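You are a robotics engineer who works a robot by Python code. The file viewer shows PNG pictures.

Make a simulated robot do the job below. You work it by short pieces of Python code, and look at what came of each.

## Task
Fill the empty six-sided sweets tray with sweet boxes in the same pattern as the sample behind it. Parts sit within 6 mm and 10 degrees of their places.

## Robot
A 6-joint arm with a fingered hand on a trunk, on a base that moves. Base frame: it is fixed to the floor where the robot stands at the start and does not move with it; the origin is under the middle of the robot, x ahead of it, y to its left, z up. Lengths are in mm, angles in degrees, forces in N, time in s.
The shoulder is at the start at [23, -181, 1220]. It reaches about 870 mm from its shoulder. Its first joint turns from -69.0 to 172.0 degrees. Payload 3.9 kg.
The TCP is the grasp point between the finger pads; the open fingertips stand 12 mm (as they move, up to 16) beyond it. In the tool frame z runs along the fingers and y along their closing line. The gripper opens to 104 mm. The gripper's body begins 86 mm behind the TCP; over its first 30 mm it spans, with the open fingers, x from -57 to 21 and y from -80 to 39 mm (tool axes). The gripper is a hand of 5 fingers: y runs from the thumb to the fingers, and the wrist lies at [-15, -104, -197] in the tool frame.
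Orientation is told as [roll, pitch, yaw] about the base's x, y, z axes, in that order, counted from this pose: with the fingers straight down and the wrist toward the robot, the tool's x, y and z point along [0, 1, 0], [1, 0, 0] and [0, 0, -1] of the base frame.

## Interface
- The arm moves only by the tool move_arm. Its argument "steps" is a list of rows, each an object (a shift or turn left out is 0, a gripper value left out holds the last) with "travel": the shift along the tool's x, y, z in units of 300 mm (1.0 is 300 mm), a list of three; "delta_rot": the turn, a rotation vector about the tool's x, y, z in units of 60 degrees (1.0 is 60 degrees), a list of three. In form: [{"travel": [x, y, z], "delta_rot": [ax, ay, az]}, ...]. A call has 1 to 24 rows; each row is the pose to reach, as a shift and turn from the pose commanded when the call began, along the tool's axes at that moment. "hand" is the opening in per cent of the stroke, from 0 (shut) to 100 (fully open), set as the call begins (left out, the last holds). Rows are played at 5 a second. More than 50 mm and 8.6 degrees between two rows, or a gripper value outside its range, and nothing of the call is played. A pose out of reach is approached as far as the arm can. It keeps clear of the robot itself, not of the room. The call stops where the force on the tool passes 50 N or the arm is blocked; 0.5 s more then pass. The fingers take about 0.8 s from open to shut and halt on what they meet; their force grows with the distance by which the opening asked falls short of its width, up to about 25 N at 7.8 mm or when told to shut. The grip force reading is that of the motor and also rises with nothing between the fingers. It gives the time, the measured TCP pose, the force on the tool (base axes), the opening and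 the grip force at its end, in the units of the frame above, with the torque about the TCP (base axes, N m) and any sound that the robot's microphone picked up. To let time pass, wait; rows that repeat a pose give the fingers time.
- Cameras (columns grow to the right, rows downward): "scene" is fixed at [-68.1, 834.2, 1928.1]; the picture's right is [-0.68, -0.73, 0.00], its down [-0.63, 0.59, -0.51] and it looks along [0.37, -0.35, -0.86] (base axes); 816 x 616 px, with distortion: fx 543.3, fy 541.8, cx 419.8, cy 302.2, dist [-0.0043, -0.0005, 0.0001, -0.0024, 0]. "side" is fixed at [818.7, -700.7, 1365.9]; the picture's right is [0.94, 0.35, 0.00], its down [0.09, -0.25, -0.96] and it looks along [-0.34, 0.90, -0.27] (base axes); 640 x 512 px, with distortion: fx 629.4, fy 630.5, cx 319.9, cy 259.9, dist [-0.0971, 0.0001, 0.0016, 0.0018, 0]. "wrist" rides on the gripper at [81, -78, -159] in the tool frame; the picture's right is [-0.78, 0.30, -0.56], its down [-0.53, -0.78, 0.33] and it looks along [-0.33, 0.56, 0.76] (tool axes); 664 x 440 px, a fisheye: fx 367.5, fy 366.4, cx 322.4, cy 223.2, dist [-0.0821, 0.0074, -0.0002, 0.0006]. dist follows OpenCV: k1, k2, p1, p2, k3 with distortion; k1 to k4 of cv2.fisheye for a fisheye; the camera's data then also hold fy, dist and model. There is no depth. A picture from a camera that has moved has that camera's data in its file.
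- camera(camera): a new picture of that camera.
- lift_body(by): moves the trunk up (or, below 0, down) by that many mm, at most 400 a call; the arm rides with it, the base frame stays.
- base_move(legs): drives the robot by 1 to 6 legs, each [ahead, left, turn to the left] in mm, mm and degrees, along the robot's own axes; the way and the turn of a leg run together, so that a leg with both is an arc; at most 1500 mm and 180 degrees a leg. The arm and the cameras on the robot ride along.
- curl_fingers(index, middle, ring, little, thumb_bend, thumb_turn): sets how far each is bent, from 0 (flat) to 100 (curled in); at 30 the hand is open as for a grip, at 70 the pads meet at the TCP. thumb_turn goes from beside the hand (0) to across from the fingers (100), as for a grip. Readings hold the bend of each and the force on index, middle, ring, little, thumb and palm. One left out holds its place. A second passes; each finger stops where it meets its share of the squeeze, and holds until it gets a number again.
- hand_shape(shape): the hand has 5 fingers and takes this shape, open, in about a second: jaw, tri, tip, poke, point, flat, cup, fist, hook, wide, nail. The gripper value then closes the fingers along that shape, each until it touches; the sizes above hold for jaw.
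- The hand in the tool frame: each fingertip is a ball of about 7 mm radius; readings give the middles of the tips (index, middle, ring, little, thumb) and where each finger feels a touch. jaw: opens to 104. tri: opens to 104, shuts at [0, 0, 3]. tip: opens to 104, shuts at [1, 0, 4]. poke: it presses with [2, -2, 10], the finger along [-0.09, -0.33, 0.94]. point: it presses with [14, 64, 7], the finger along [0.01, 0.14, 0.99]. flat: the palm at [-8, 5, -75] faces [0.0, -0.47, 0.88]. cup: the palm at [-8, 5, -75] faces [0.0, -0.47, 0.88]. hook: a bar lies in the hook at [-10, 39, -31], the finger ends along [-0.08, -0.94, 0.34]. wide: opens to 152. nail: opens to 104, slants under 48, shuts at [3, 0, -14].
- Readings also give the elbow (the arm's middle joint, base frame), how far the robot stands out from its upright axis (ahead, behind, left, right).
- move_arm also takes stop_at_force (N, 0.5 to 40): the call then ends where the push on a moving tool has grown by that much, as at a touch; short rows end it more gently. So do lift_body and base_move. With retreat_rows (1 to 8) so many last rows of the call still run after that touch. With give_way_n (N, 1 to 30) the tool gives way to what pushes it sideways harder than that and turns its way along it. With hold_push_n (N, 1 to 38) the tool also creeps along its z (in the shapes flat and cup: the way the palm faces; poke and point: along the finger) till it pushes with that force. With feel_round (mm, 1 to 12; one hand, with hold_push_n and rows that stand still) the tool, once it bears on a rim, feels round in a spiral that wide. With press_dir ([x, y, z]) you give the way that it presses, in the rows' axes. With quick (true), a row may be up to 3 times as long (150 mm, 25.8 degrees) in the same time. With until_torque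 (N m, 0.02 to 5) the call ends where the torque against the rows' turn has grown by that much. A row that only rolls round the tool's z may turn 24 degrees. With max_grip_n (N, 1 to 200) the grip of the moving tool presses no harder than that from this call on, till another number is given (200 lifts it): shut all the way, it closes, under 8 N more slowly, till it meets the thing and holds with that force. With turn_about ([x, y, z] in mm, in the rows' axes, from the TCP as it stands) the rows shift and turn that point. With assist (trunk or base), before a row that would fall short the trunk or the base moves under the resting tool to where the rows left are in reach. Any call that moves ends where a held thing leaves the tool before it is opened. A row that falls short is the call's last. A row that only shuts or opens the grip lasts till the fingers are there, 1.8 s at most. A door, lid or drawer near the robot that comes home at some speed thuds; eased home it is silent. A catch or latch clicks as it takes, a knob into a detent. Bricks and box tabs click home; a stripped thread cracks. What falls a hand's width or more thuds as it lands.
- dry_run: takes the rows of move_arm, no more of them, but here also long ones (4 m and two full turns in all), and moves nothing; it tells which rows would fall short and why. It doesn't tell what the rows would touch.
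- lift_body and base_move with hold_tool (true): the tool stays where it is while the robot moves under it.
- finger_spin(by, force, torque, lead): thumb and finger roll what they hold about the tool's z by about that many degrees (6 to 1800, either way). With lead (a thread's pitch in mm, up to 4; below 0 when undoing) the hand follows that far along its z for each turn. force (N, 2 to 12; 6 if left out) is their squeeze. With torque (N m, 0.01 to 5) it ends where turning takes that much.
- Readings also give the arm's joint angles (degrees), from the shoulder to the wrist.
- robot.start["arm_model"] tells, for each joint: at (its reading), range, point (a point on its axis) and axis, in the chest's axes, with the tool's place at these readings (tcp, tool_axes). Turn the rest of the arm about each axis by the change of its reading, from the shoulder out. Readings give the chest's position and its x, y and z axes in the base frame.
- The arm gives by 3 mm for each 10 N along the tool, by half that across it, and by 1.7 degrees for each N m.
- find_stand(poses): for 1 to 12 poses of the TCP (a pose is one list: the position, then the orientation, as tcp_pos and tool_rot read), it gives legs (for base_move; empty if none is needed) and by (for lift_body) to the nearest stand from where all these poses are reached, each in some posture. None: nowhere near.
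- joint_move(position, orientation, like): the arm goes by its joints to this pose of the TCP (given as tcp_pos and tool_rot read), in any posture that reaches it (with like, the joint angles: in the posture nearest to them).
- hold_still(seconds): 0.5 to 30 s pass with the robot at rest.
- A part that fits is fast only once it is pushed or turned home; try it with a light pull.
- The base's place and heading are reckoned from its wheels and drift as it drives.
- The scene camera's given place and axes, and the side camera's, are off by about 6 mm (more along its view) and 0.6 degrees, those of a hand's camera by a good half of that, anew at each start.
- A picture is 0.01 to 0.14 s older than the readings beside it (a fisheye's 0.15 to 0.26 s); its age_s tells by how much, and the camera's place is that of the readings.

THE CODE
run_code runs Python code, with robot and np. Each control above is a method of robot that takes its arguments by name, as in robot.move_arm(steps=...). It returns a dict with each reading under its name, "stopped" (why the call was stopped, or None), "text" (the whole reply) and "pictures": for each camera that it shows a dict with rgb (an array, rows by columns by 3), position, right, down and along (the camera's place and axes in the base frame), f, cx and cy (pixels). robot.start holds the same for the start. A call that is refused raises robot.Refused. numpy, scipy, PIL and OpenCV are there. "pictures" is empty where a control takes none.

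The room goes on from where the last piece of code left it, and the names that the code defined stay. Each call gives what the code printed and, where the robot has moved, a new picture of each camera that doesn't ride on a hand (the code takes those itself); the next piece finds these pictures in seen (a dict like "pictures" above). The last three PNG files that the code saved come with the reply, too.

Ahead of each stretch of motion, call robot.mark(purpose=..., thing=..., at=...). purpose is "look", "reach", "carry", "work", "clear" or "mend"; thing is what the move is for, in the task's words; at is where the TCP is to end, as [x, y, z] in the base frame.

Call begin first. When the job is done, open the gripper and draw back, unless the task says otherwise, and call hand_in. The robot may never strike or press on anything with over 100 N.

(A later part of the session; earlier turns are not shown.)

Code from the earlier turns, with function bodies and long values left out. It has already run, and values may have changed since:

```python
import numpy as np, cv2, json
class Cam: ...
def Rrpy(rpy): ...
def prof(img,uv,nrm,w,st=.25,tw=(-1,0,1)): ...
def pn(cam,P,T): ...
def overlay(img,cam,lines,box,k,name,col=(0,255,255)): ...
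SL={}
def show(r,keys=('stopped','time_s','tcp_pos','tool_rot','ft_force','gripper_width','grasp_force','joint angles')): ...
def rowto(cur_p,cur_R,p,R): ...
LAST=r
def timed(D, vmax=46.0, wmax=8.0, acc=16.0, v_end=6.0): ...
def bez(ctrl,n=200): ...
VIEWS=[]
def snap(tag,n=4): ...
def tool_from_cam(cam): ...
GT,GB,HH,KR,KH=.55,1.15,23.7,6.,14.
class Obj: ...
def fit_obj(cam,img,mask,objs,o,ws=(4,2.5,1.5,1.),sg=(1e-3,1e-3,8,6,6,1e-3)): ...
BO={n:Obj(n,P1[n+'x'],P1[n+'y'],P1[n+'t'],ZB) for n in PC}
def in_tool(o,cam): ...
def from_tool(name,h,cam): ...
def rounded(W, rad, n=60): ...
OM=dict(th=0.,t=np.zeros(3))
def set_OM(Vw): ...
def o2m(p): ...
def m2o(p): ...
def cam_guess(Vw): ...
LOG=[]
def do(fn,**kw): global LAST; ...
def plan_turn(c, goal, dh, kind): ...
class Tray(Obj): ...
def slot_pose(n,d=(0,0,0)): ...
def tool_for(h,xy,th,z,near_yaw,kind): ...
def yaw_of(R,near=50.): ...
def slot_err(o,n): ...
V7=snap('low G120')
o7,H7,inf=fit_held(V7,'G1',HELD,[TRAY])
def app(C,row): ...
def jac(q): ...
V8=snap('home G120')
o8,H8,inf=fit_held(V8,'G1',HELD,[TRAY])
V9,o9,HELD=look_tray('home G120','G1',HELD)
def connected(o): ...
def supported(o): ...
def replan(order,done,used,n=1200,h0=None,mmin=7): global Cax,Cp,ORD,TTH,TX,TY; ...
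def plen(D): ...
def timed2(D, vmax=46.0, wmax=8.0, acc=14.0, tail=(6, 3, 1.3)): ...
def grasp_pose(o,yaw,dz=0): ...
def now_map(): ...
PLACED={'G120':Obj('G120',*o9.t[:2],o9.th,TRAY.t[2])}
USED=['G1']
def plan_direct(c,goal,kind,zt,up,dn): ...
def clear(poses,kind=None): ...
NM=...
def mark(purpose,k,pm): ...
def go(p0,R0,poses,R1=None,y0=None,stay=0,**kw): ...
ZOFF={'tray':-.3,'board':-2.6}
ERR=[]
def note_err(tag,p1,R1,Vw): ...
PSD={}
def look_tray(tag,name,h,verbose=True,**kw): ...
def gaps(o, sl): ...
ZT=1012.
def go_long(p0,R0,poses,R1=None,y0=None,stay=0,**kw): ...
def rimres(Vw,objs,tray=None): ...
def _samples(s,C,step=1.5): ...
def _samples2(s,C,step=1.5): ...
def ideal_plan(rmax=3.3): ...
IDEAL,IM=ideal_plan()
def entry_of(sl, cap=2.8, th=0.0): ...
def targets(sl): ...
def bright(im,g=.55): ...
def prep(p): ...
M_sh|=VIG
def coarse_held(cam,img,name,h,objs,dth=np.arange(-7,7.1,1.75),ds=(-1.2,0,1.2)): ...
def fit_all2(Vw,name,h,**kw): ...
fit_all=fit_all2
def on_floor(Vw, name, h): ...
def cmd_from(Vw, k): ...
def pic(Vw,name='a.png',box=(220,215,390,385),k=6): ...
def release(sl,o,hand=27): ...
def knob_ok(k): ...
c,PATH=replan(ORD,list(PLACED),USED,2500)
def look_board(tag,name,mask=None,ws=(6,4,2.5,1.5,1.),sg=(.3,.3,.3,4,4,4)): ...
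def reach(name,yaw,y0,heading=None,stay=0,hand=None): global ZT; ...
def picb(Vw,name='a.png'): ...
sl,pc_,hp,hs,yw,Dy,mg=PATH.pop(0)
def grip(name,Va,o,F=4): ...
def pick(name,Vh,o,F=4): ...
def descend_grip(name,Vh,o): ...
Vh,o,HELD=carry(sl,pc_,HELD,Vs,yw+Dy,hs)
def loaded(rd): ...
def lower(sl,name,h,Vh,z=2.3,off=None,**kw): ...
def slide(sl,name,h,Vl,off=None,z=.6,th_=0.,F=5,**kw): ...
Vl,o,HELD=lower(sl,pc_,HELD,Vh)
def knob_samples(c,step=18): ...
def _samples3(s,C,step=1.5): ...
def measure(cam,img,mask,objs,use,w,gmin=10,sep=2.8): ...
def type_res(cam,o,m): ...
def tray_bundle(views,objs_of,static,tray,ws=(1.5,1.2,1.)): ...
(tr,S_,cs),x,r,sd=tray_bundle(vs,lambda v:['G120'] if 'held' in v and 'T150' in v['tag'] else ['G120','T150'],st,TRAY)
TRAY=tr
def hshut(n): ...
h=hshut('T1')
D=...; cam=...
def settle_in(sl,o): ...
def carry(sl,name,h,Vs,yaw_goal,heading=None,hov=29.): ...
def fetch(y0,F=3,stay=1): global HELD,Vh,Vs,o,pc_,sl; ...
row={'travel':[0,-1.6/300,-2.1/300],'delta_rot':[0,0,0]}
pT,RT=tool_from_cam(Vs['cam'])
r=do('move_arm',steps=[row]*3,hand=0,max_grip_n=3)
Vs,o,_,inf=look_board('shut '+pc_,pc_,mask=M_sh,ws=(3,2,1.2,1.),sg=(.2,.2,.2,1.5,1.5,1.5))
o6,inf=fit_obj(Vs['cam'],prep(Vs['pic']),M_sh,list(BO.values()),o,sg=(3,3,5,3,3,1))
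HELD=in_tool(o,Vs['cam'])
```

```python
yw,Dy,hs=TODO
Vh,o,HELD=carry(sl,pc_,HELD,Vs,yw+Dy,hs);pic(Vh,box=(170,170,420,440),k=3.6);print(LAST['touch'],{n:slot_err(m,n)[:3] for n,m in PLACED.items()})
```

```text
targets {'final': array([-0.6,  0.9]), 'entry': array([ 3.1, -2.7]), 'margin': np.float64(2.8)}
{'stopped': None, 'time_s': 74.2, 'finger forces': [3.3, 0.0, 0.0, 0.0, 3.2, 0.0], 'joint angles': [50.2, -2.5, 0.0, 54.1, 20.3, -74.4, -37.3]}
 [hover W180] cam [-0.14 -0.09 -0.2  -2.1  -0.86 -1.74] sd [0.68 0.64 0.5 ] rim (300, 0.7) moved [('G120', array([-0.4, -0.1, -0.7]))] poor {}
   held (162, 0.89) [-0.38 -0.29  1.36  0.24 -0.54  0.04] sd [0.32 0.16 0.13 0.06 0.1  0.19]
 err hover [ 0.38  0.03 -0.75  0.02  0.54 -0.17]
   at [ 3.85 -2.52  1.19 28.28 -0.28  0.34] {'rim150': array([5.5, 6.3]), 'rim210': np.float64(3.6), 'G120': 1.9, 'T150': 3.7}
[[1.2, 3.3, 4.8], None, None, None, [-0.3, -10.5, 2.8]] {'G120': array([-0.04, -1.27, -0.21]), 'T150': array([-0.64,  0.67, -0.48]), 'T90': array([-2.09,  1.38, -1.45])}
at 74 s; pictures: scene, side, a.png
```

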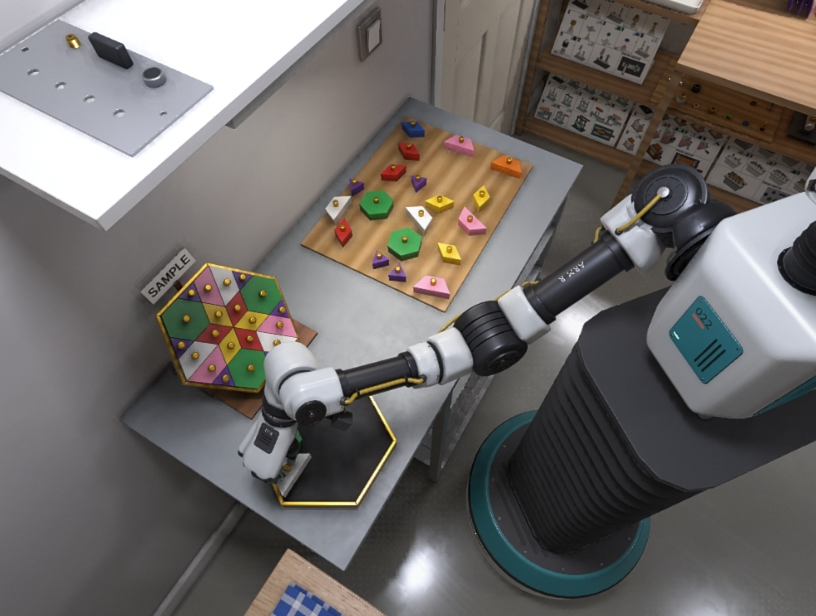

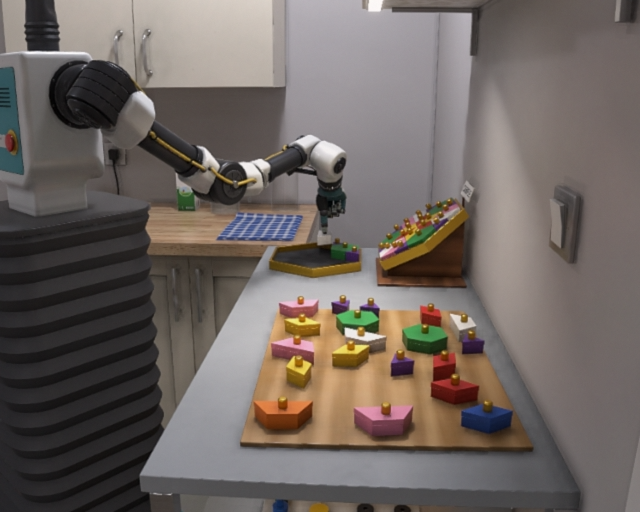

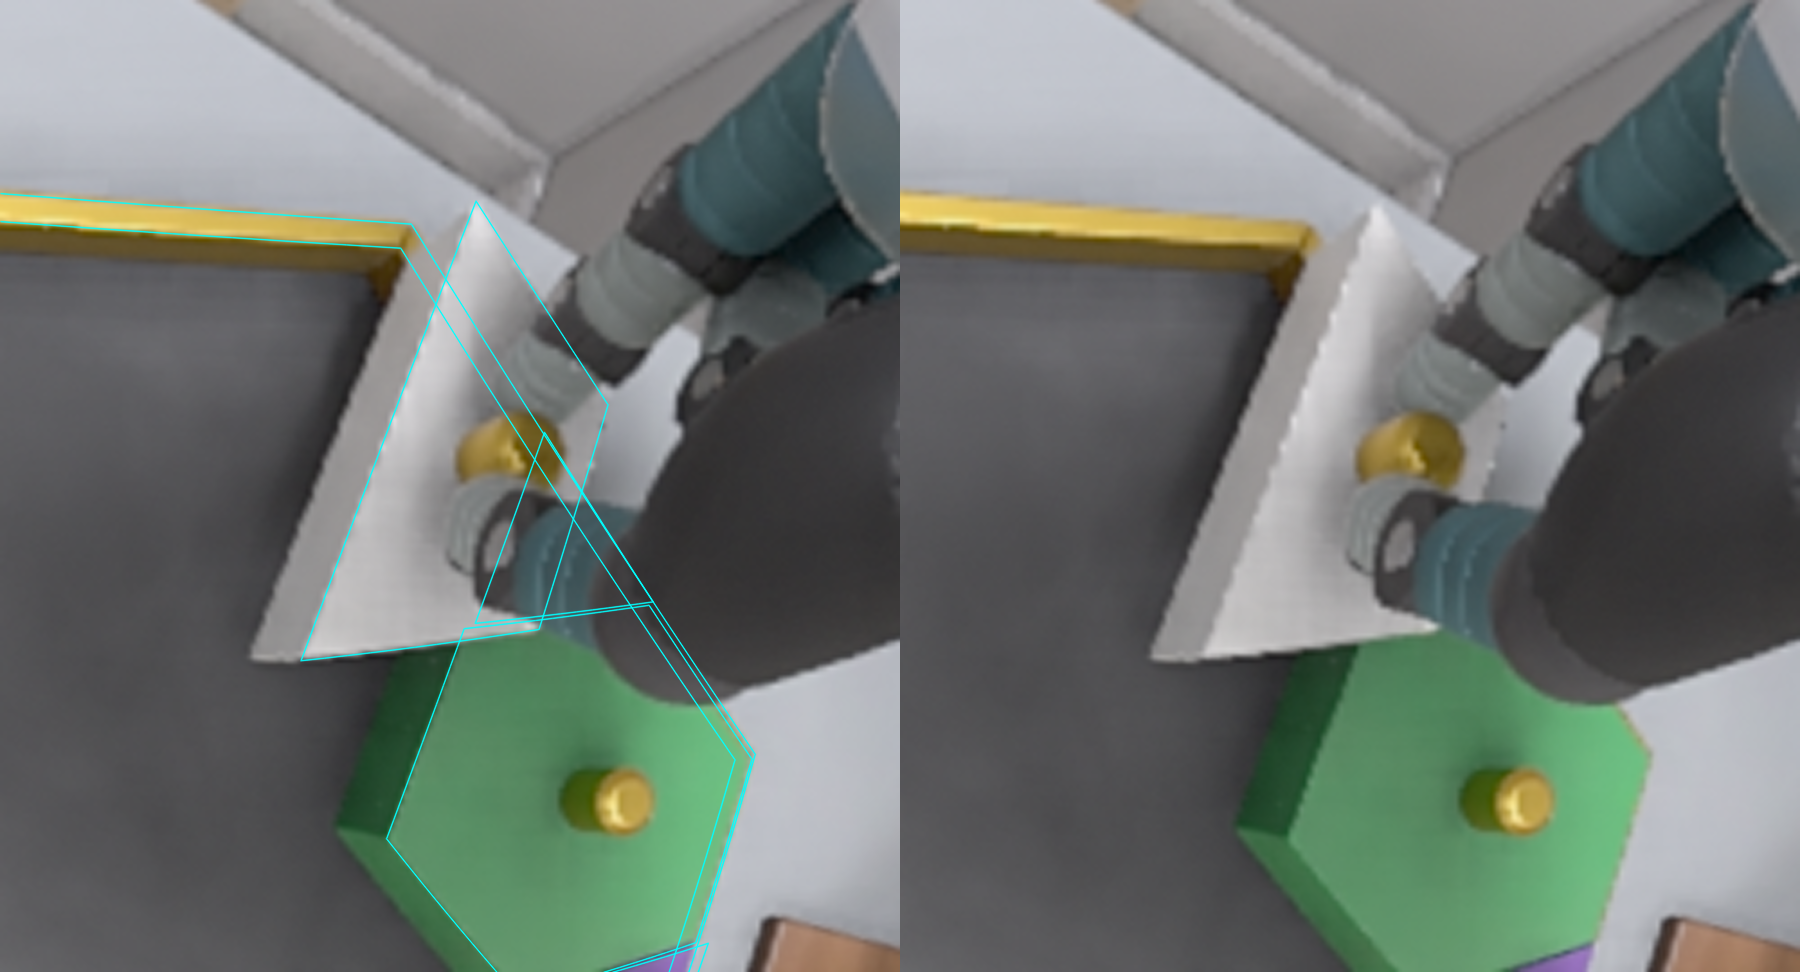

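```python
def lower(sl,name,h,Vh,z=2.3,off=None,**kw):
    e,m=entry_of(sl);e=e if off is None else np.array(off);print(' entry',e.round(1),'margin',round(m,2))
    xy,th=slot_pose(sl,list(e)+[0]);p1,R1,y1=tool_for(h,xy,th,TRAY.t[2]+z,Vh['yaw'],sl[0]);pT,RT=tool_from_cam(Vh['cam']);c=np.r_[pT,yaw_of(RT,y1)];g=np.r_[p1,y1]
    zb=Vh['held'].t[2]-TRAY.t[2];d=max(0,min(zb-HH-2,c[2]-g[2]-6));a=np.r_[g[:2],c[2]-d,y1]
    n=max(1,int(np.ceil(max(np.linalg.norm((a-c)[:3])/4,abs(y1-c[3])/3))));L=a[2]-g[2];k=max(1,int(np.ceil((L-3)/5)))
    poses=np.vstack([np.linspace(c,a,n+1)[1:],[a-[0,0,s_,0] for s_ in list(np.linspace(0,L-3,k+1)[1:])+[L-1.,L-.25,L]]])
    f=np.linalg.norm((a-c)[:3]);mark('carry',name,p1)
    r=go(pT,RT,poses,R1,blend=max(f,.01)/(f+L),stop_at_force=3.5,**kw);show(r,('stopped','time_s','ft_force','finger forces'))
    Vl,o,h=look_tray('low '+sl,name,h,sgh=(1.5,1.5,3,1,1,.1));note_err('low',p1,R1,Vl);Vl['yaw']=y1;print('   at',slot_err(o,sl),gaps(o,sl));Vl['stopped']=r['stopped'];return Vl,o,h
def slide(sl,name,h,Vl,off=None,z=.8,th_=0.,F=4,**kw):
    f=IDEAL[sl] if off is None else np.array(off);xy,th=slot_pose(sl,list(f)+[th_]);p1,R1,y1=tool_for(h,xy,th,TRAY.t[2]+z,Vl['yaw'],sl[0]);pT,RT=tool_from_cam(Vl['cam'])
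    if loaded(Vl['read']): p1[2]=pT[2]+.5*Vl['read']['ft_force'][2];print(' on the floor: easing up')
    c=np.r_[pT,yaw_of(RT,y1)];g=np.r_[p1,y1];L=np.linalg.norm((g-c)[:3]);fs=(.25,.55,.8,.94,1.) if L>5.5 else (.4,.75,.94,1.) if L>2.5 else (.6,.92,1.)
    poses=np.array([c+(g-c)*f_ for f_ in fs]);poses[:,2]=c[2]+(g[2]-c[2])*np.array(fs)**(2 if g[2]<c[2] else .2);poses[1:,3]=y1;mark('carry',name,p1)
    r=go(pT,RT,poses,R1,blend=.6,stop_at_force=F,**kw);show(r,('stopped','time_s','ft_force','finger forces'))
    for n in PLACED: PSD[n]=max(PSD[n],1. if np.linalg.norm(SL[n][0]-SL[sl][0])<1.8 else .5)
    Vs,o,h=look_tray('home '+sl,name,h,sgh=(2.5,2.5,4,1,1,.1));note_err('slide',p1,R1,Vs);Vs['yaw']=y1;print('   at',slot_err(o,sl),'want',np.round(f,1),gaps(o,sl));return Vs,o,h
def state(): print({n:slot_err(m,n)[:3].round(1).tolist() for n,m in PLACED.items()})
def put(box=(170,150,420,440),k=3.6,**kw):
    global Vl,Vs,o,HELD
    Vl,o,HELD=lower(sl,pc_,HELD,Vh);Vs=Vl
    if not Vl['stopped'] or slot_err(o,sl)[3]<3: Vs,o,HELD=slide(sl,pc_,HELD,Vl,**kw)
    pic(Vs,box=box,k=k);state()
put()
```

```text
entry [ 3.2 -2.9] margin 2.8
{'stopped': None, 'time_s': 76.4, 'ft_force': [-0.2, 0.5, -0.5], 'finger forces': [3.4, 0.0, 0.0, 0.0, 3.3, 0.0]}
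 [low W180] cam [-0.02 -0.19  0.14  0.44  0.15  1.01] sd [0.45 0.39 0.24] rim (295, 0.69) moved [('G120', array([0.1, 0.3, 0.2])), ('T150', array([ 0.1,  0.4, -0.3]))] poor {'#': (295, 0.69)}
   held (164, 0.91) [0.52 0.1  0.03 0.02 0.02 0.04] sd [0.26 0.14 0.11 0.04 0.08 0.1 ]
 err low [-0.67 -0.72 -0.   -0.05 -0.28 -0.06]
   at [ 3.55 -3.54 -0.03  2.34  0.39 -0.31] {'rim150': array([6., 6.]), 'rim210': np.float64(3.0), 'G120': 3.8}
{'stopped': None, 'time_s': 77.6, 'ft_force': [-1.4, -0.7, -0.4], 'finger forces': [3.2, 0.1, 0.0, 0.0, 3.8, 0.1]}
 [home W180] cam [ 0.01 -0.19 -0.06 -1.41 -0.05 -0.35] sd [0.53 0.47 0.34] rim (274, 0.64) moved [('T150', array([-0. , -0.1, -0.4]))] poor {'#': (274, 0.64)}
   held (157, 0.96) [ 0.44  0.68  0.3  -0.13 -0.    0.01] sd [0.28 0.14 0.11 0.04 0.08 0.1 ]
 err slide [ 0.35 -0.5  -0.49 -0.04  0.3  -0.04]
   at [-0.36  0.55  0.26  0.32  0.67  0.83] want [-0.6  0.9] {'rim150': array([0.5, 0.7]), 'rim210': np.float64(1.8), 'G120': 0.5, 'T150': 0.9}
{'G120': [-0.0, -0.8, -0.0], 'T150': [0.1, 0.7, -0.4], 'T90': [-2.1, 1.4, -1.4]}
at 78 s; pictures: scene, side, a.png
```

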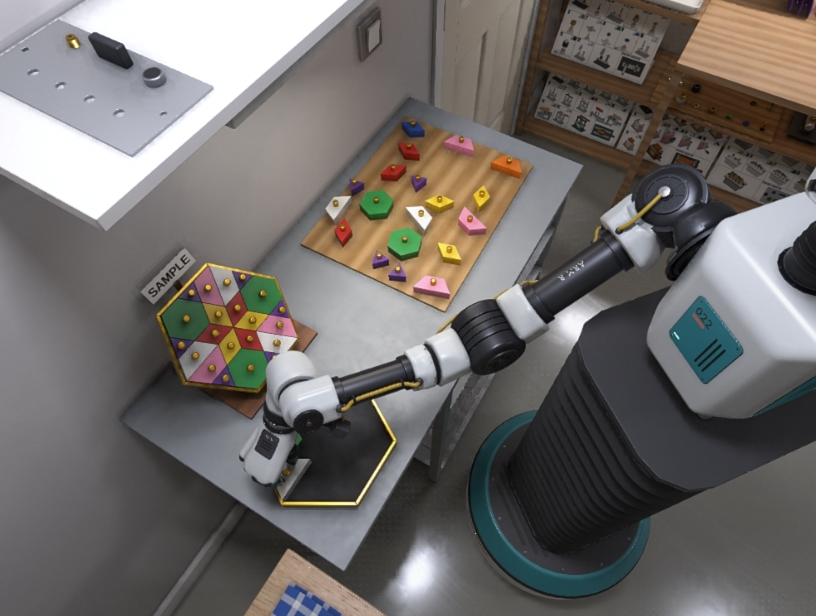

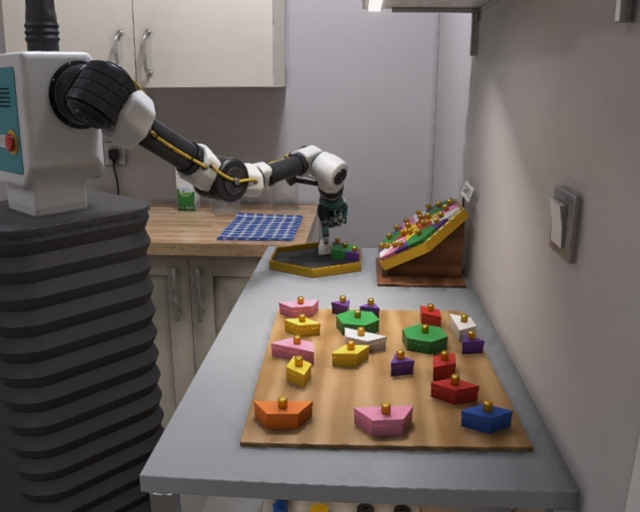

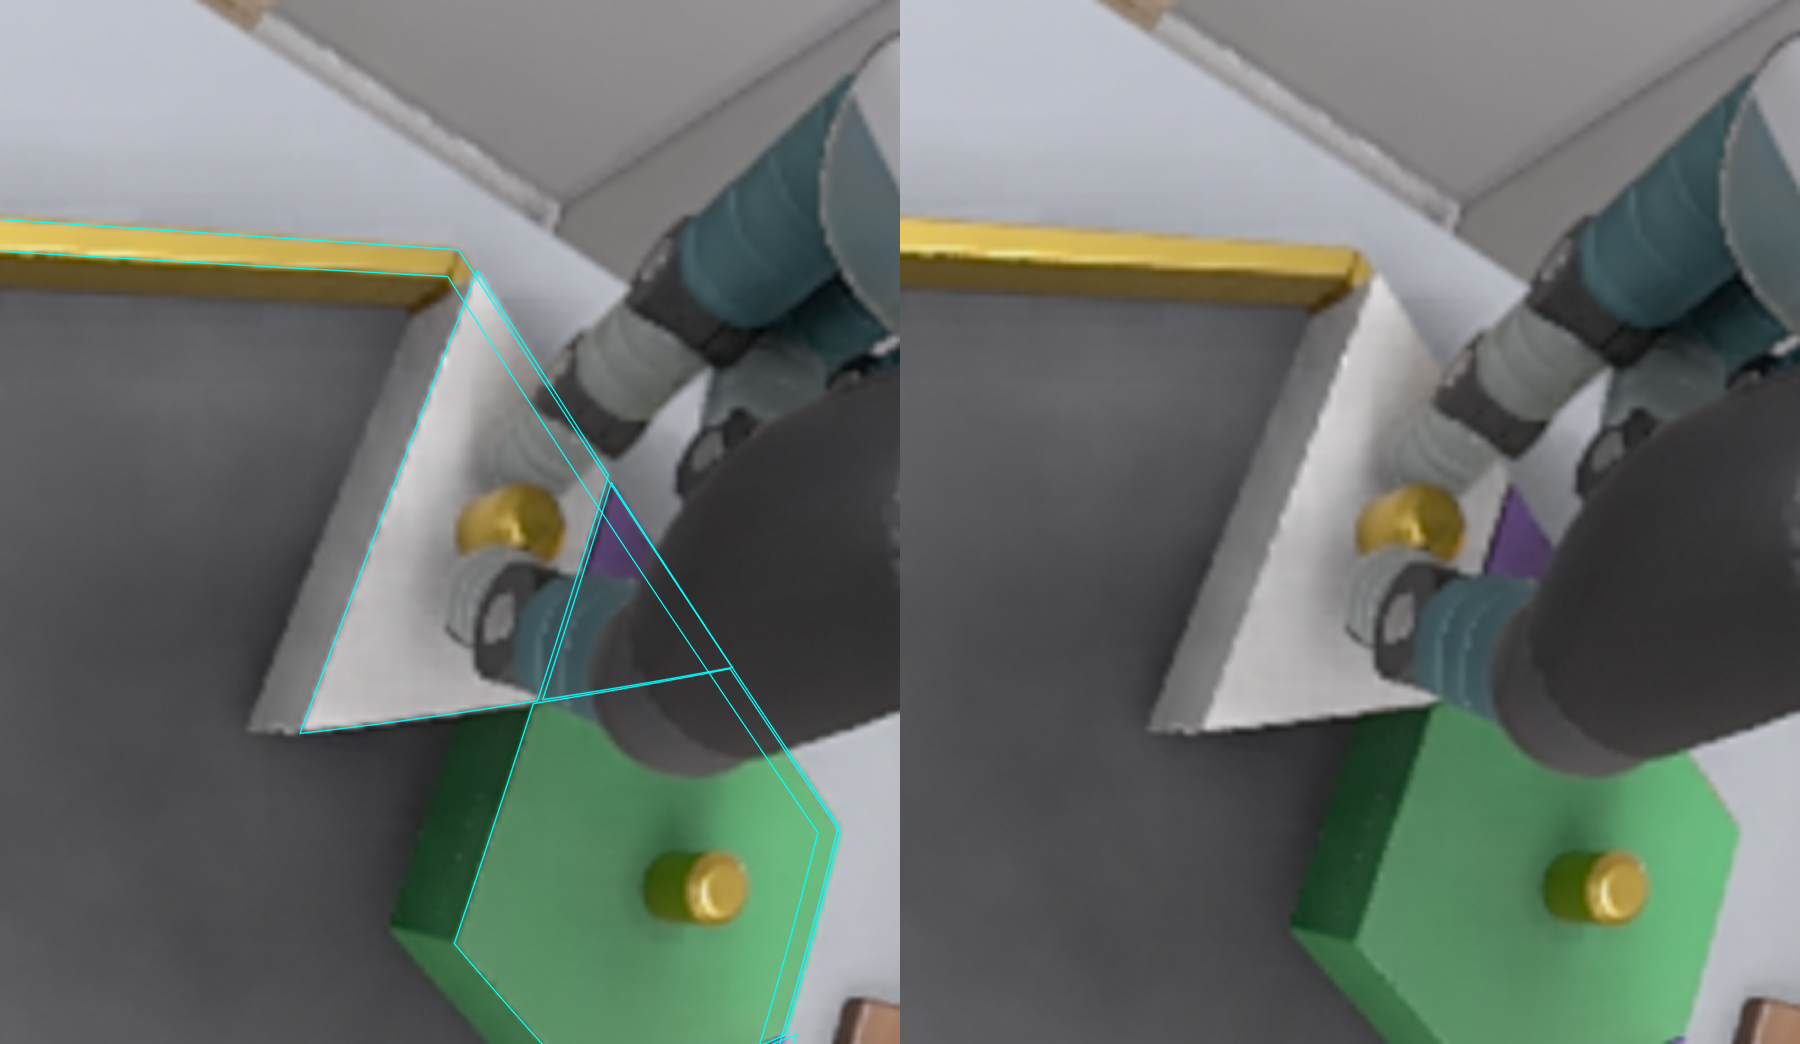

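```python
_timed2=timed2
def timed2(D,vmax=46.,wmax=8.,acc=14.,tail=(6,3,1.2,.3)): return _timed2(D,vmax,wmax,acc,tail)
def descend_grip(name,Vh,o):
    pT,RT=tool_from_cam(Vh['cam']);c=np.r_[pT,yaw_of(RT,Vh['yaw'])];g=grasp_pose(o,c[3],.3)
    lat=np.linalg.norm((g-c)[:2]);D=bez([c,np.r_[g[:2],c[2]-(3 if lat<4 else 0),g[3]],np.r_[g[:2],c[2]-8,g[3]],g]);poses=timed2(D,vmax=12,acc=8,tail=(3.,1.1,.3))
    mark('reach',name,g);BO[name]=o
    r=go(pT,RT,poses);show(r,('stopped','time_s','ft_force'))
    Va,o,_,_=look_board('at '+name,name,ws=(4,2.5,1.5,1.),sg=(.2,.2,.2,2,2,2));note_err('down',g[:3],Rrpy([0,0,g[3]]),Va);return Va,o
def grip(name,Va,o,F=4):
    pT,RT=tool_from_cam(Va['cam']);g=grasp_pose(o,yaw_of(RT));d=RT.T@(g[:3]-pT)
    fix=abs(d[0])>1.3 or abs(d[1])>2.2 or d[2]>1.5 or d[2]<-.9;print(' rest (tool axes)',d.round(2),'fix' if fix else '')
    row=rowto(pT,RT,pT+.7*(g[:3]-pT),RT) if fix else {'travel':[0,0,0],'delta_rot':[0,0,0]}
    r=do('move_arm',steps=[row]*(2 if fix else 1),hand=0,max_grip_n=F);print(r['stopped'],r['time_s'],r['gripper_width'],r['finger forces'],r.get('touch'),r['ft_force']);BO[name]=o
    Vs,o2,_,inf=look_board('shut '+name,name,mask=M_sh,ws=(3,2,1.2,1.),sg=(.2,.2,.2,1.5,1.5,1.5));h=in_tool(o2,Vs['cam']);note_err('shut',*app((pT,RT),row),Vs);print(' in tool',h[0].round(2),'by reading',round(r['tcp_pos'][2]-918.3,1))
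    Vs['ok']=inf['inl']>.55 and min(r['finger forces'][0],r['finger forces'][4])>.5 and r['ft_force'][2]<2.5;return Vs,o2,h
settle_in(sl,o);fetch(Vs['yaw']);state()
```

```text
== P180 P2 40.0 68.0 -5.0 113.0
{'stopped': None, 'time_s': 86.1, 'robot x, y, heading': [-125.4, 280.4, 40.2], 'joint angles': [-9.3, 39.6, 0.0, 120.3, 7.5, -86.4, 60.6]}
 [hover P2] cam [ 0.07  0.14  0.1   1.18 -4.35  1.27] [0.07 0.11 0.07] 0.84 11 box 174 0.93 [ 0.06 -0.09 -0.04]
 err hover [ 3.57  1.26  0.95 -0.06  0.07  0.3 ]
{'stopped': None, 'time_s': 87.3, 'ft_force': [0.0, 0.3, 0.2]}
 [at P2] cam [ 0.05  0.13  0.03 -0.74  0.36 -0.43] [0.07 0.09 0.07] 0.82 10 box 165 0.92 [0.02 0.01 0.03]
 err down [ 0.2   0.95 -0.81 -0.03  0.02  0.03]
 rest (tool axes) [-0.93 -0.11 -0.51] 
None 88.7 7.0 [3.8, 0.0, 0.0, 0.1, 3.6, 0.0] [[0.3, 4.9, 4.6], None, None, None, [0.5, -8.4, 2.9]] [-0.3, 0.4, -0.5]
 [shut P2] cam [ 0.09  0.08 -0.02 -0.09 -0.61  0.73] [0.07 0.09 0.06] 0.85 11 box 160 0.72 [ 0.37 -0.75 -0.02]
 err shut [ 0.52  0.18 -0.71 -0.02 -0.02 -0.04]
 in tool [-0.99 -2.27 36.88] by reading 36.9
 targets {'final': array([-0.7,  1.9]), 'entry': array([ 2.9, -1.2]), 'margin': np.float64(2.8)}
 turned [ 1.  -0.2 -0.3 -4.  -1.9  6.   1.6  1.  -2.8  0.3  0.3 -0.1] [1.1 0.7 0.6] (562, 0.23) (167, 0.84)
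{'stopped': None, 'time_s': 95.6, 'finger forces': [2.9, 0.0, 0.0, 0.0, 3.3, 0.1], 'joint angles': [45.5, -7.1, 0.0, 63.0, 16.3, -78.9, -38.7]}
 [hover P180] cam [-0.03 -0.01  0.18 -2.53 -2.56 -1.09] sd [0.48 0.57 0.36] rim (170, 0.86) moved [('T150', array([ 0.1,  0.3, -0.3])), ('W180', array([ 0.6,  0.3, -0.7]))] poor {}
   held (151, 0.87) [ 0.09 -0.12 -0.12 -0.28 -0.41  0.17] sd [0.22 0.21 0.18 0.07 0.1  0.17]
 err hover [-1.03  0.24  0.87  0.22  0.21  0.05]
   at [ 2.48 -2.54 -0.07 30.03  0.33 -0.  ] {'rim150': np.float64(5.1), 'rim210': array([2. , 2.1]), 'W180': 3.8}
{'G120': [-0.1, -0.6, -0.0], 'T150': [0.5, 1.0, -0.3], 'T90': [-2.1, 1.4, -1.4], 'W180': [0.5, 0.8, 0.9]}
at 96 s; pictures: scene, side, a.png
```

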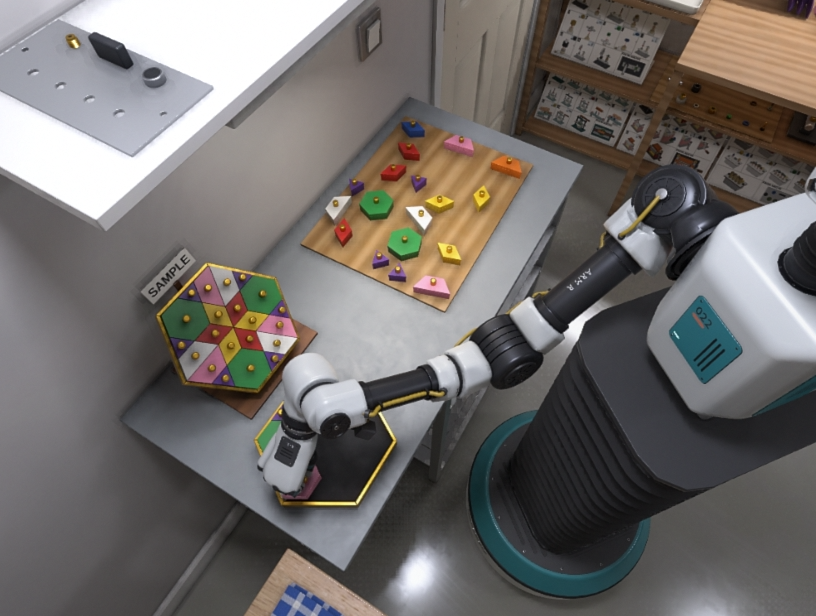

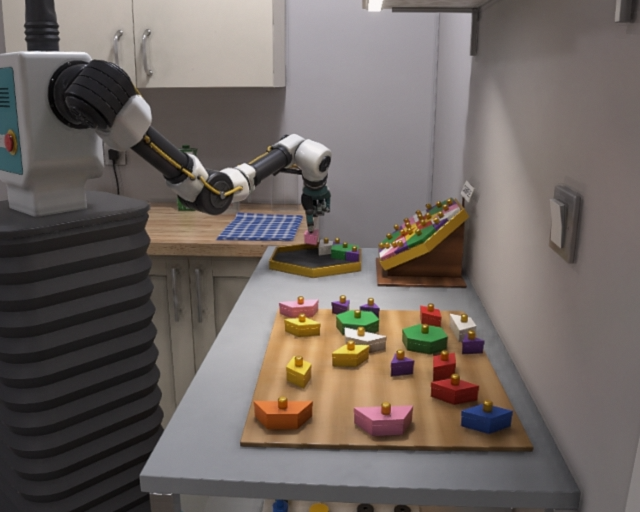

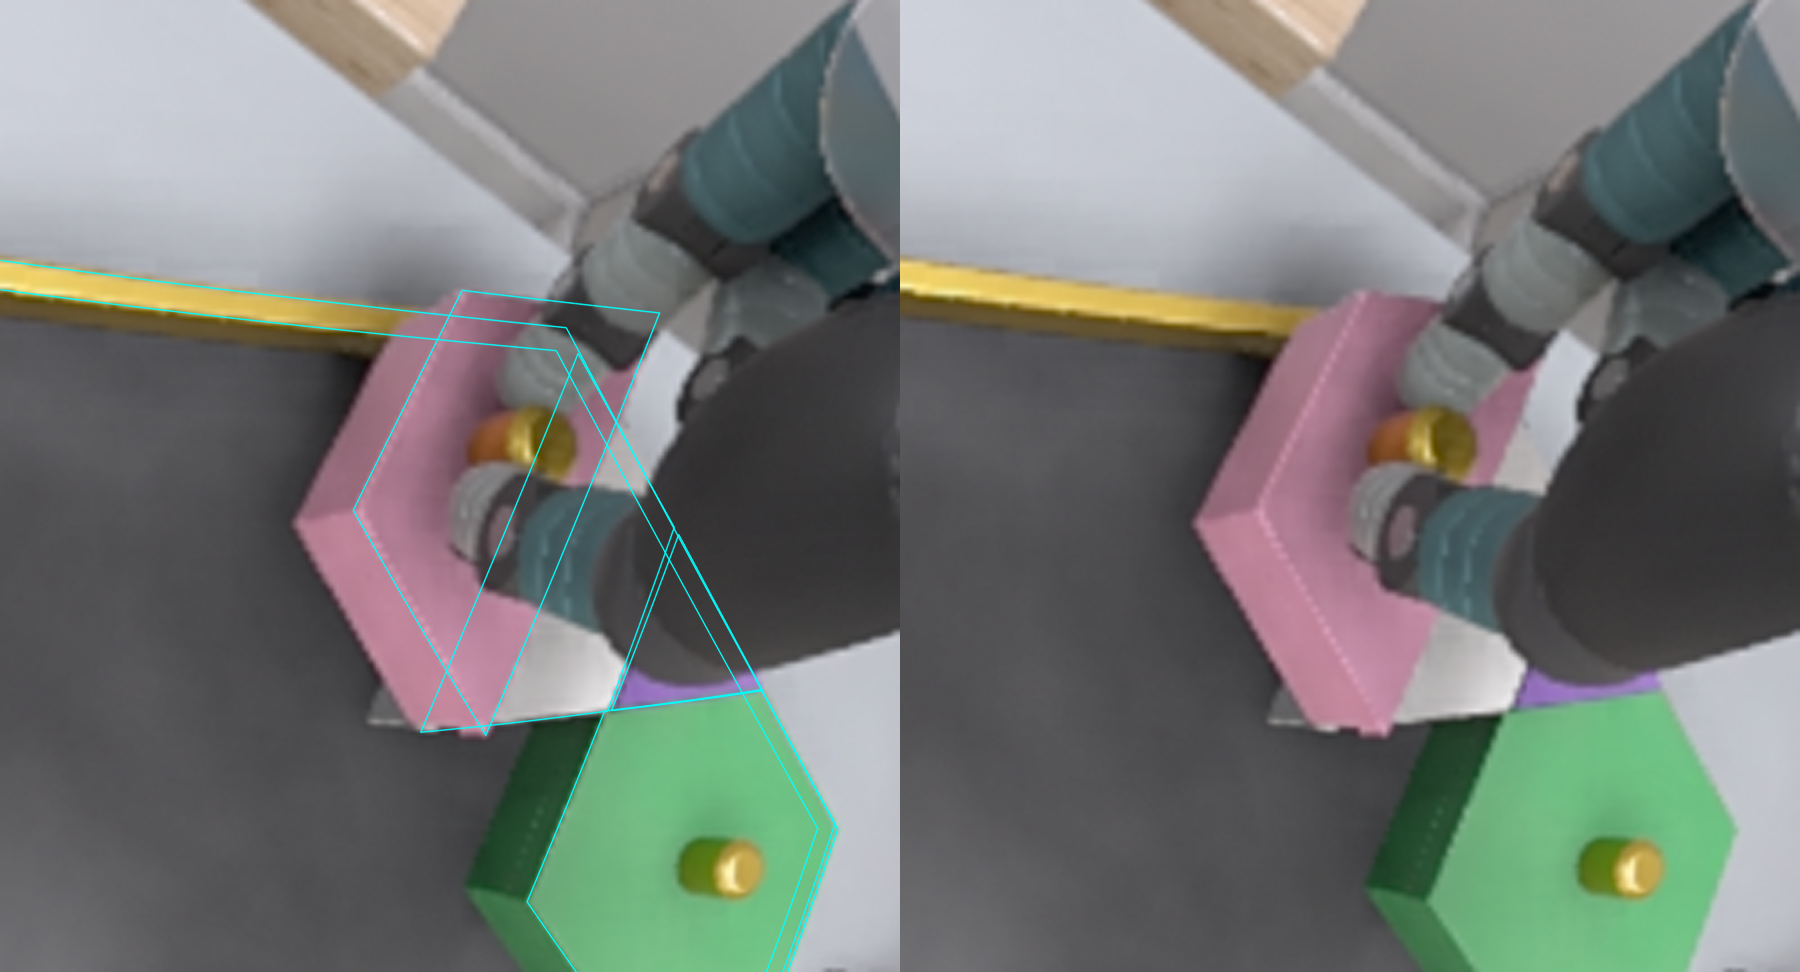

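```python
def coarse_cam(c0,img,mask,objs,use,rng_=9.,st=1.5,dzs=(0,)):
    M=measure(c0,img,mask,objs,use,1.,gmin=-1,sep=0);D={o.name:o for o in objs}
    P=np.concatenate([D[n].w(m['S'][:,:3]) for n,m in M.items()])[::2];T=np.concatenate([m['S'][:,3:6]@D[n].R.T for n,m in M.items()])[::2];best=[];im=cv2.GaussianBlur(img,(0,0),.8)
    for dz in dzs:
      for a in np.arange(-rng_,rng_+.1,st):
        for b in np.arange(-rng_,rng_+.1,st):
            c=Cam(c0.p,c0.R,c0.t+[a,b,dz]);uv,nr=pn(c,P,T);_,v=prof(im,uv,nr,1.,st=2.,tw=(0,));best.append((np.sqrt(np.linalg.norm(v[:,1]-v[:,0],axis=1)).mean()*(1-.0003*(a*a+b*b)),a,b,dz))
    _,a,b,dz=max(best);return Cam(c0.p,c0.R,c0.t+[a,b,dz]),(float(a),float(b),float(dz))
def fit_all(Vw,name,h,**kw):
    if kw.get('c0') is None and kw.get('sgc',(0,)*6)[3]>=3:
        c0=cam_guess(Vw);objs=[TRAY]+list(PLACED.values())
        c0,d=coarse_cam(c0,prep(Vw['pic']),kw.get('mask',M_sh),objs+([from_tool(name,h,c0)] if name else []),[o.name for o in objs],dzs=(-2,0,2));kw['c0']=c0;kw['ws']=(3,2,1.5,1.2,1.);print('  coarse',d)
    return fit_all2(Vw,name,h,**kw)
Vt=[v for v in VIEWS if v['tag']=='turned'][-1];print(fit_all(Vt,pc_,HELD,sgc=(.3,.3,.3,4,4,4))[4])
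ZG=14.7
put()
```

```text
coarse (9.0, -7.5, 0.0)
{'#': (509, 0.5), 'P2': (168, 0.85), 'G120': (177, 0.4), 'T150': (29, 0.45), 'T90': (87, 0.56), 'W180': (196, 0.28)}
 entry [ 3.1 -1.5] margin 2.83
{'stopped': None, 'time_s': 98.6, 'ft_force': [0.2, -0.7, 0.2], 'finger forces': [2.9, 0.1, 0.0, 0.0, 3.1, 0.0]}
 [low P180] cam [ 0.08 -0.06 -0.    0.71  0.95  0.37] sd [0.45 0.42 0.35] rim (166, 0.71) moved [('G120', array([ 0.4, -0.2, -0.4]))] poor {}
   held (155, 0.79) [-0.23 -0.1  -0.29  0.21  0.    0.09] sd [0.21 0.22 0.17 0.06 0.07 0.1 ]
 err low [-1.35 -2.25  0.25 -0.31 -0.22  0.06]
   at [ 5.25 -3.16 -0.22  2.66 -0.6  -0.15] {'rim150': np.float64(7.6), 'rim210': array([3.9, 4.1]), 'W180': 4.4}
{'stopped': None, 'time_s': 99.9, 'ft_force': [-0.6, -0.3, -0.6], 'finger forces': [3.0, 0.0, 0.0, 0.0, 3.1, 0.0]}
 [home P180] cam [ 0.04 -0.14  0.02 -1.85 -0.89 -0.62] sd [0.46 0.44 0.33] rim (167, 0.9) moved [('G120', array([-0.3,  0.3,  0.4])), ('T150', array([0.4, 0.2, 0.3])), ('W180', array([-0.2,  0.4,  0.5]))] poor {}
   held (126, 0.88) [ 0.22  0.39  0.07 -0.14  0.1   0.01] sd [0.21 0.22 0.2  0.05 0.08 0.1 ]
 err slide [-0.99 -0.96  1.48  0.    0.14  0.22]
   at [-0.34  0.37  0.29  2.29  0.36  0.44] want [-0.7  1.9] {'rim150': np.float64(1.2), 'rim210': array([0.9, 1.1]), 'W180': 1.8}
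{'G120': [-0.0, -0.6, 0.1], 'T150': [0.1, 1.3, 0.3], 'T90': [-2.1, 1.4, -1.4], 'W180': [0.2, 1.2, 0.3]}
at 100 s; pictures: scene, side, a.png
```

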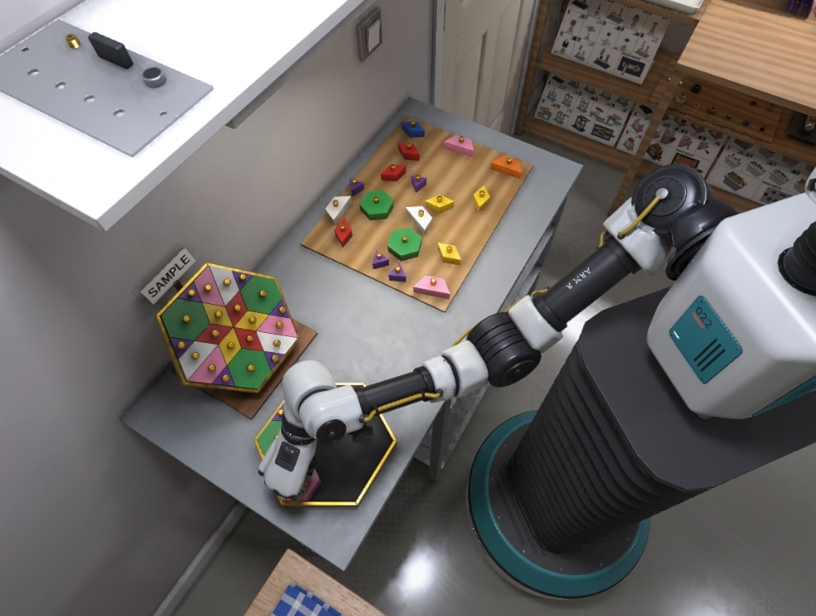

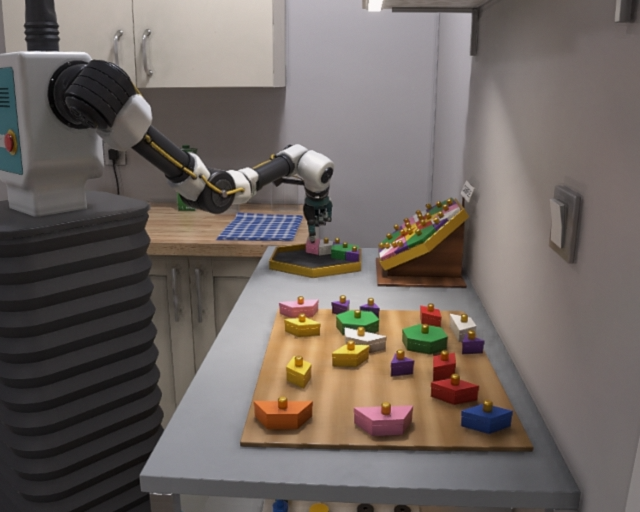

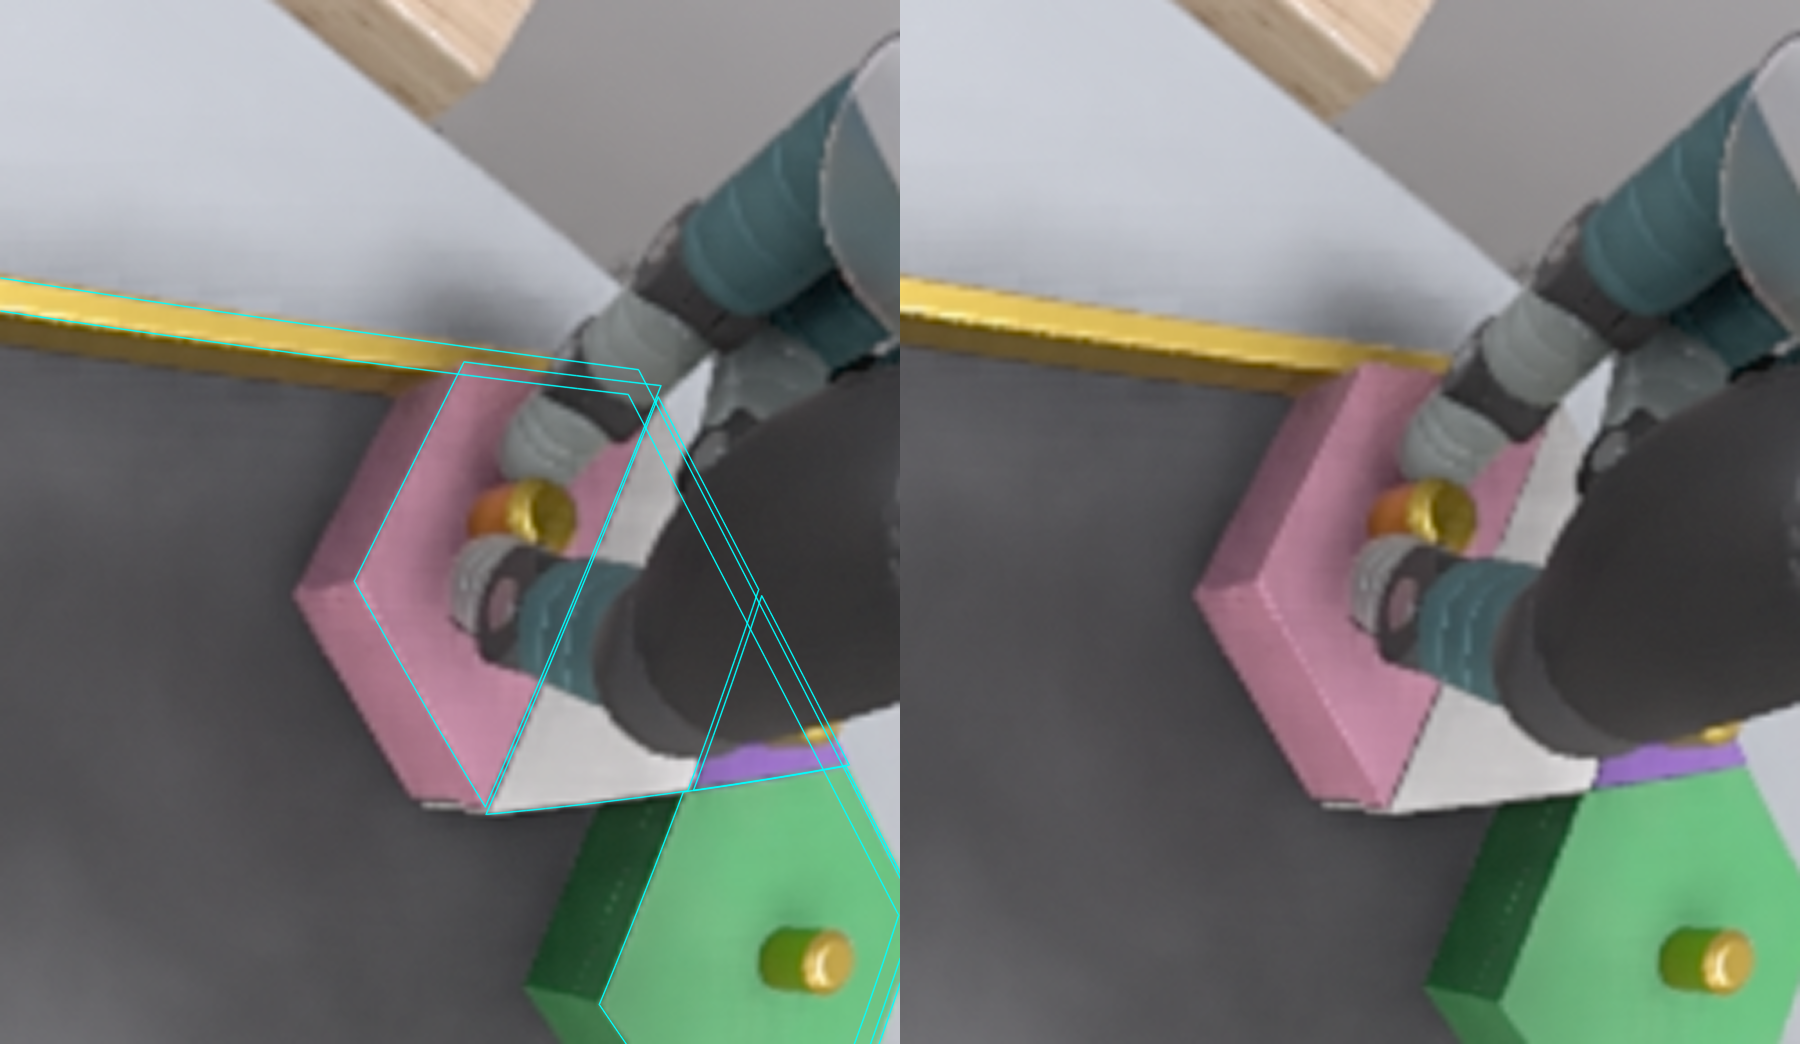

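```python
for tag,k,e in ERR:
    l=LOG[k]
    if l['fn']!='move_arm' or tag=='hover': continue
    a=l['after'];b=l['before'];q=np.array(a['joint angles']);Rc=np.array(a['chest axes']).T;J=jac(q);Rt=Rrpy(b['tool_rot']);row=l['kw']['steps'][-1]
    d=np.r_[Rc.T@Rt@np.array(row['travel'])*300,Rc.T@Rt@np.array(row['delta_rot'])*60];qm=.5*(q+b['joint angles']);dq=np.linalg.solve(jac(qm),d);eq=np.linalg.solve(J,np.r_[Rc.T@e[:3],Rc.T@e[3:]])
    print('%-5s t%5.1f dt%.1f'%(tag,a['time_s'],a['time_s']-b['time_s']),len(l['kw']['steps']),'cmd',dq.round(1),'vis err',eq.round(2),'enc err',((q-b['joint angles'])[[0,1,3,4,5,6]]-dq).round(1),e[:3].round(1))
```

```text
down  t 30.3 dt1.2 4 cmd [ 0.6 -1.6 -2.4 -0.8  1.4 -1.4] vis err [-0.67  0.36  0.85  0.36 -0.01  0.52] enc err [-0.7  0.3  0.8 -0.   0.3  0.7] [-1.3 -0.4  1.3]
low   t 37.3 dt2.0 8 cmd [-0.5 -0.4 -5.7 -3.8  6.7  3.4] vis err [ 0.32  0.07 -0.54  0.38  0.18  0.  ] enc err [ 0.6 -0.1 -0.8  0.1  0.2  0.1] [-0.2  1.1 -0.1]
slide t 38.2 dt0.9 4 cmd [ 0.9  0.1 -2.  -0.9  0.6  1.3] vis err [-0.37 -0.3   0.87 -0.36 -0.31 -0.15] enc err [-0.1 -0.   0.4  0.2 -0.1 -0.2] [-2.4  0.2  1.6]
slide t 39.0 dt0.8 3 cmd [ 0.   0.1  0.7  1.1 -0.5 -2.1] vis err [ 0.16 -0.2  -0.52 -0.76  0.11  0.74] enc err [ 0.3  0.1 -1.  -0.2  0.2  0.2] [-0.6  0.1 -0.8]
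down  t 49.0 dt1.3 4 cmd [-0.4 -2.2 -1.3 -1.7  0.6 -1.4] vis err [-0.11  0.22 -0.16  0.45  0.24 -0.28] enc err [-0.5  0.4  0.2  0.5  0.4 -0.1] [ 0.2 -1.1  0.1]
shut  t 50.4 dt1.4 1 cmd [ 0. -0. -0.  0. -0. -0.] vis err [-0.1  -0.01  0.23 -0.1   0.06  0.19] enc err [ 0.2 -0.1 -0.1 -0.1 -0.1  0. ] [-0.4  0.8  0.1]
low   t 59.5 dt2.0 9 cmd [ 0.4  0.7 -5.5  4.2  3.7 -5.2] vis err [-0.28 -0.04  0.79 -0.24 -0.41  0.35] enc err [-0.3 -0.   0.6 -0.2 -0.4  0.3] [-0.7 -0.8  1.4]
slide t 60.8 dt1.3 5 cmd [ 3.4  0.2 -6.8  2.4  2.  -2.8] vis err [-0.52  0.08  1.13  0.02 -0.36  0.35] enc err [-0.1  0.1  0.1  0.1 -0.1  0. ] [-0.2 -1.1  1.2]
slide t 61.6 dt0.8 3 cmd [ 1.5  0.5 -3.1  2.5  0.4 -2.7] vis err [ 0.01 -0.15  0.1  -0.4   0.1   0.34] enc err [ 0.5 -0.1 -0.8 -0.3  0.1 -0. ] [-0.2  0.8  0.4]
down  t 68.0 dt1.3 5 cmd [-1.8 -1.5  0.2 -0.6  2.  -0.8] vis err [-1.49  0.67  1.28  1.2   1.35  0.39] enc err [ 0.5 -0.2 -0.2 -0.2 -0.5 -0.5] [-2.6  1.   0. ]
shut  t 68.8 dt0.8 2 cmd [ 0.8 -0.3 -0.9 -0.5 -0.6 -0.5] vis err [ 0.82 -0.47 -0.3  -0.86 -0.73 -0.44] enc err [ 0.5 -0.3 -0.4 -0.2 -0.2 -0.3] [0.3 1.3 0.1]
shut  t 69.9 dt1.1 3 cmd [-0.4  0.5  0.2  0.6  0.1  0. ] vis err [ 0.12 -0.23 -0.3  -0.28  0.01 -0.17] enc err [-0.1 -0.1  0.2 -0.3  0.2  0.2] [ 0.5 -0.5 -1.8]
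low   t 76.4 dt2.2 9 cmd [-1.2 -0.2 -2.7 -0.5  4.5 -0.4] vis err [-0.33 -0.18  0.6  -0.5  -0.17  0.18] enc err [-0.1  0.   0.3  0.1 -0.2  0.1] [-0.7 -0.7 -0. ]
slide t 77.6 dt1.2 5 cmd [ 2.5  0.2 -4.8  0.5  1.7 -0.7] vis err [ 0.04  0.15 -0.15  0.38 -0.04 -0.01] enc err [ 0.1  0.  -0.2  0.2  0.1  0. ] [ 0.3 -0.5 -0.5]
down  t 87.3 dt1.2 5 cmd [-1.3 -2.6 -2.  -2.7  3.  -0.9] vis err [ 0.27 -0.46 -0.22 -0.27 -0.04 -0.41] enc err [ 0.4 -0.5 -0.3 -0.2 -0.2 -0.4] [ 0.2  0.9 -0.8]
shut  t 88.7 dt1.4 1 cmd [ 0. -0.  0.  0.  0. -0.] vis err [ 0.14 -0.21 -0.22 -0.17  0.06 -0.16] enc err [0. 0. 0. 0. 0. 0.] [ 0.5  0.2 -0.7]
low   t 98.6 dt3.0 10 cmd [-0.5  0.3 -4.1  0.4  4.1 -1.5] vis err [-0.39 -0.22  0.8  -0.53 -0.62  0.14] enc err [-0.5 -0.1  1.  -0.3 -0.5  0.1] [-1.4 -2.3  0.3]
slide t 99.9 dt1.3 5 cmd [ 1.5  0.5 -3.1  1.2  1.9 -0.8] vis err [-0.19 -0.    0.63  0.18 -0.54 -0.04] enc err [ 0.2  0.  -0.1  0.2 -0.5 -0.2] [-1.  -1.   1.5]
at 100 s; pictures: none, as the robot has not moved
```

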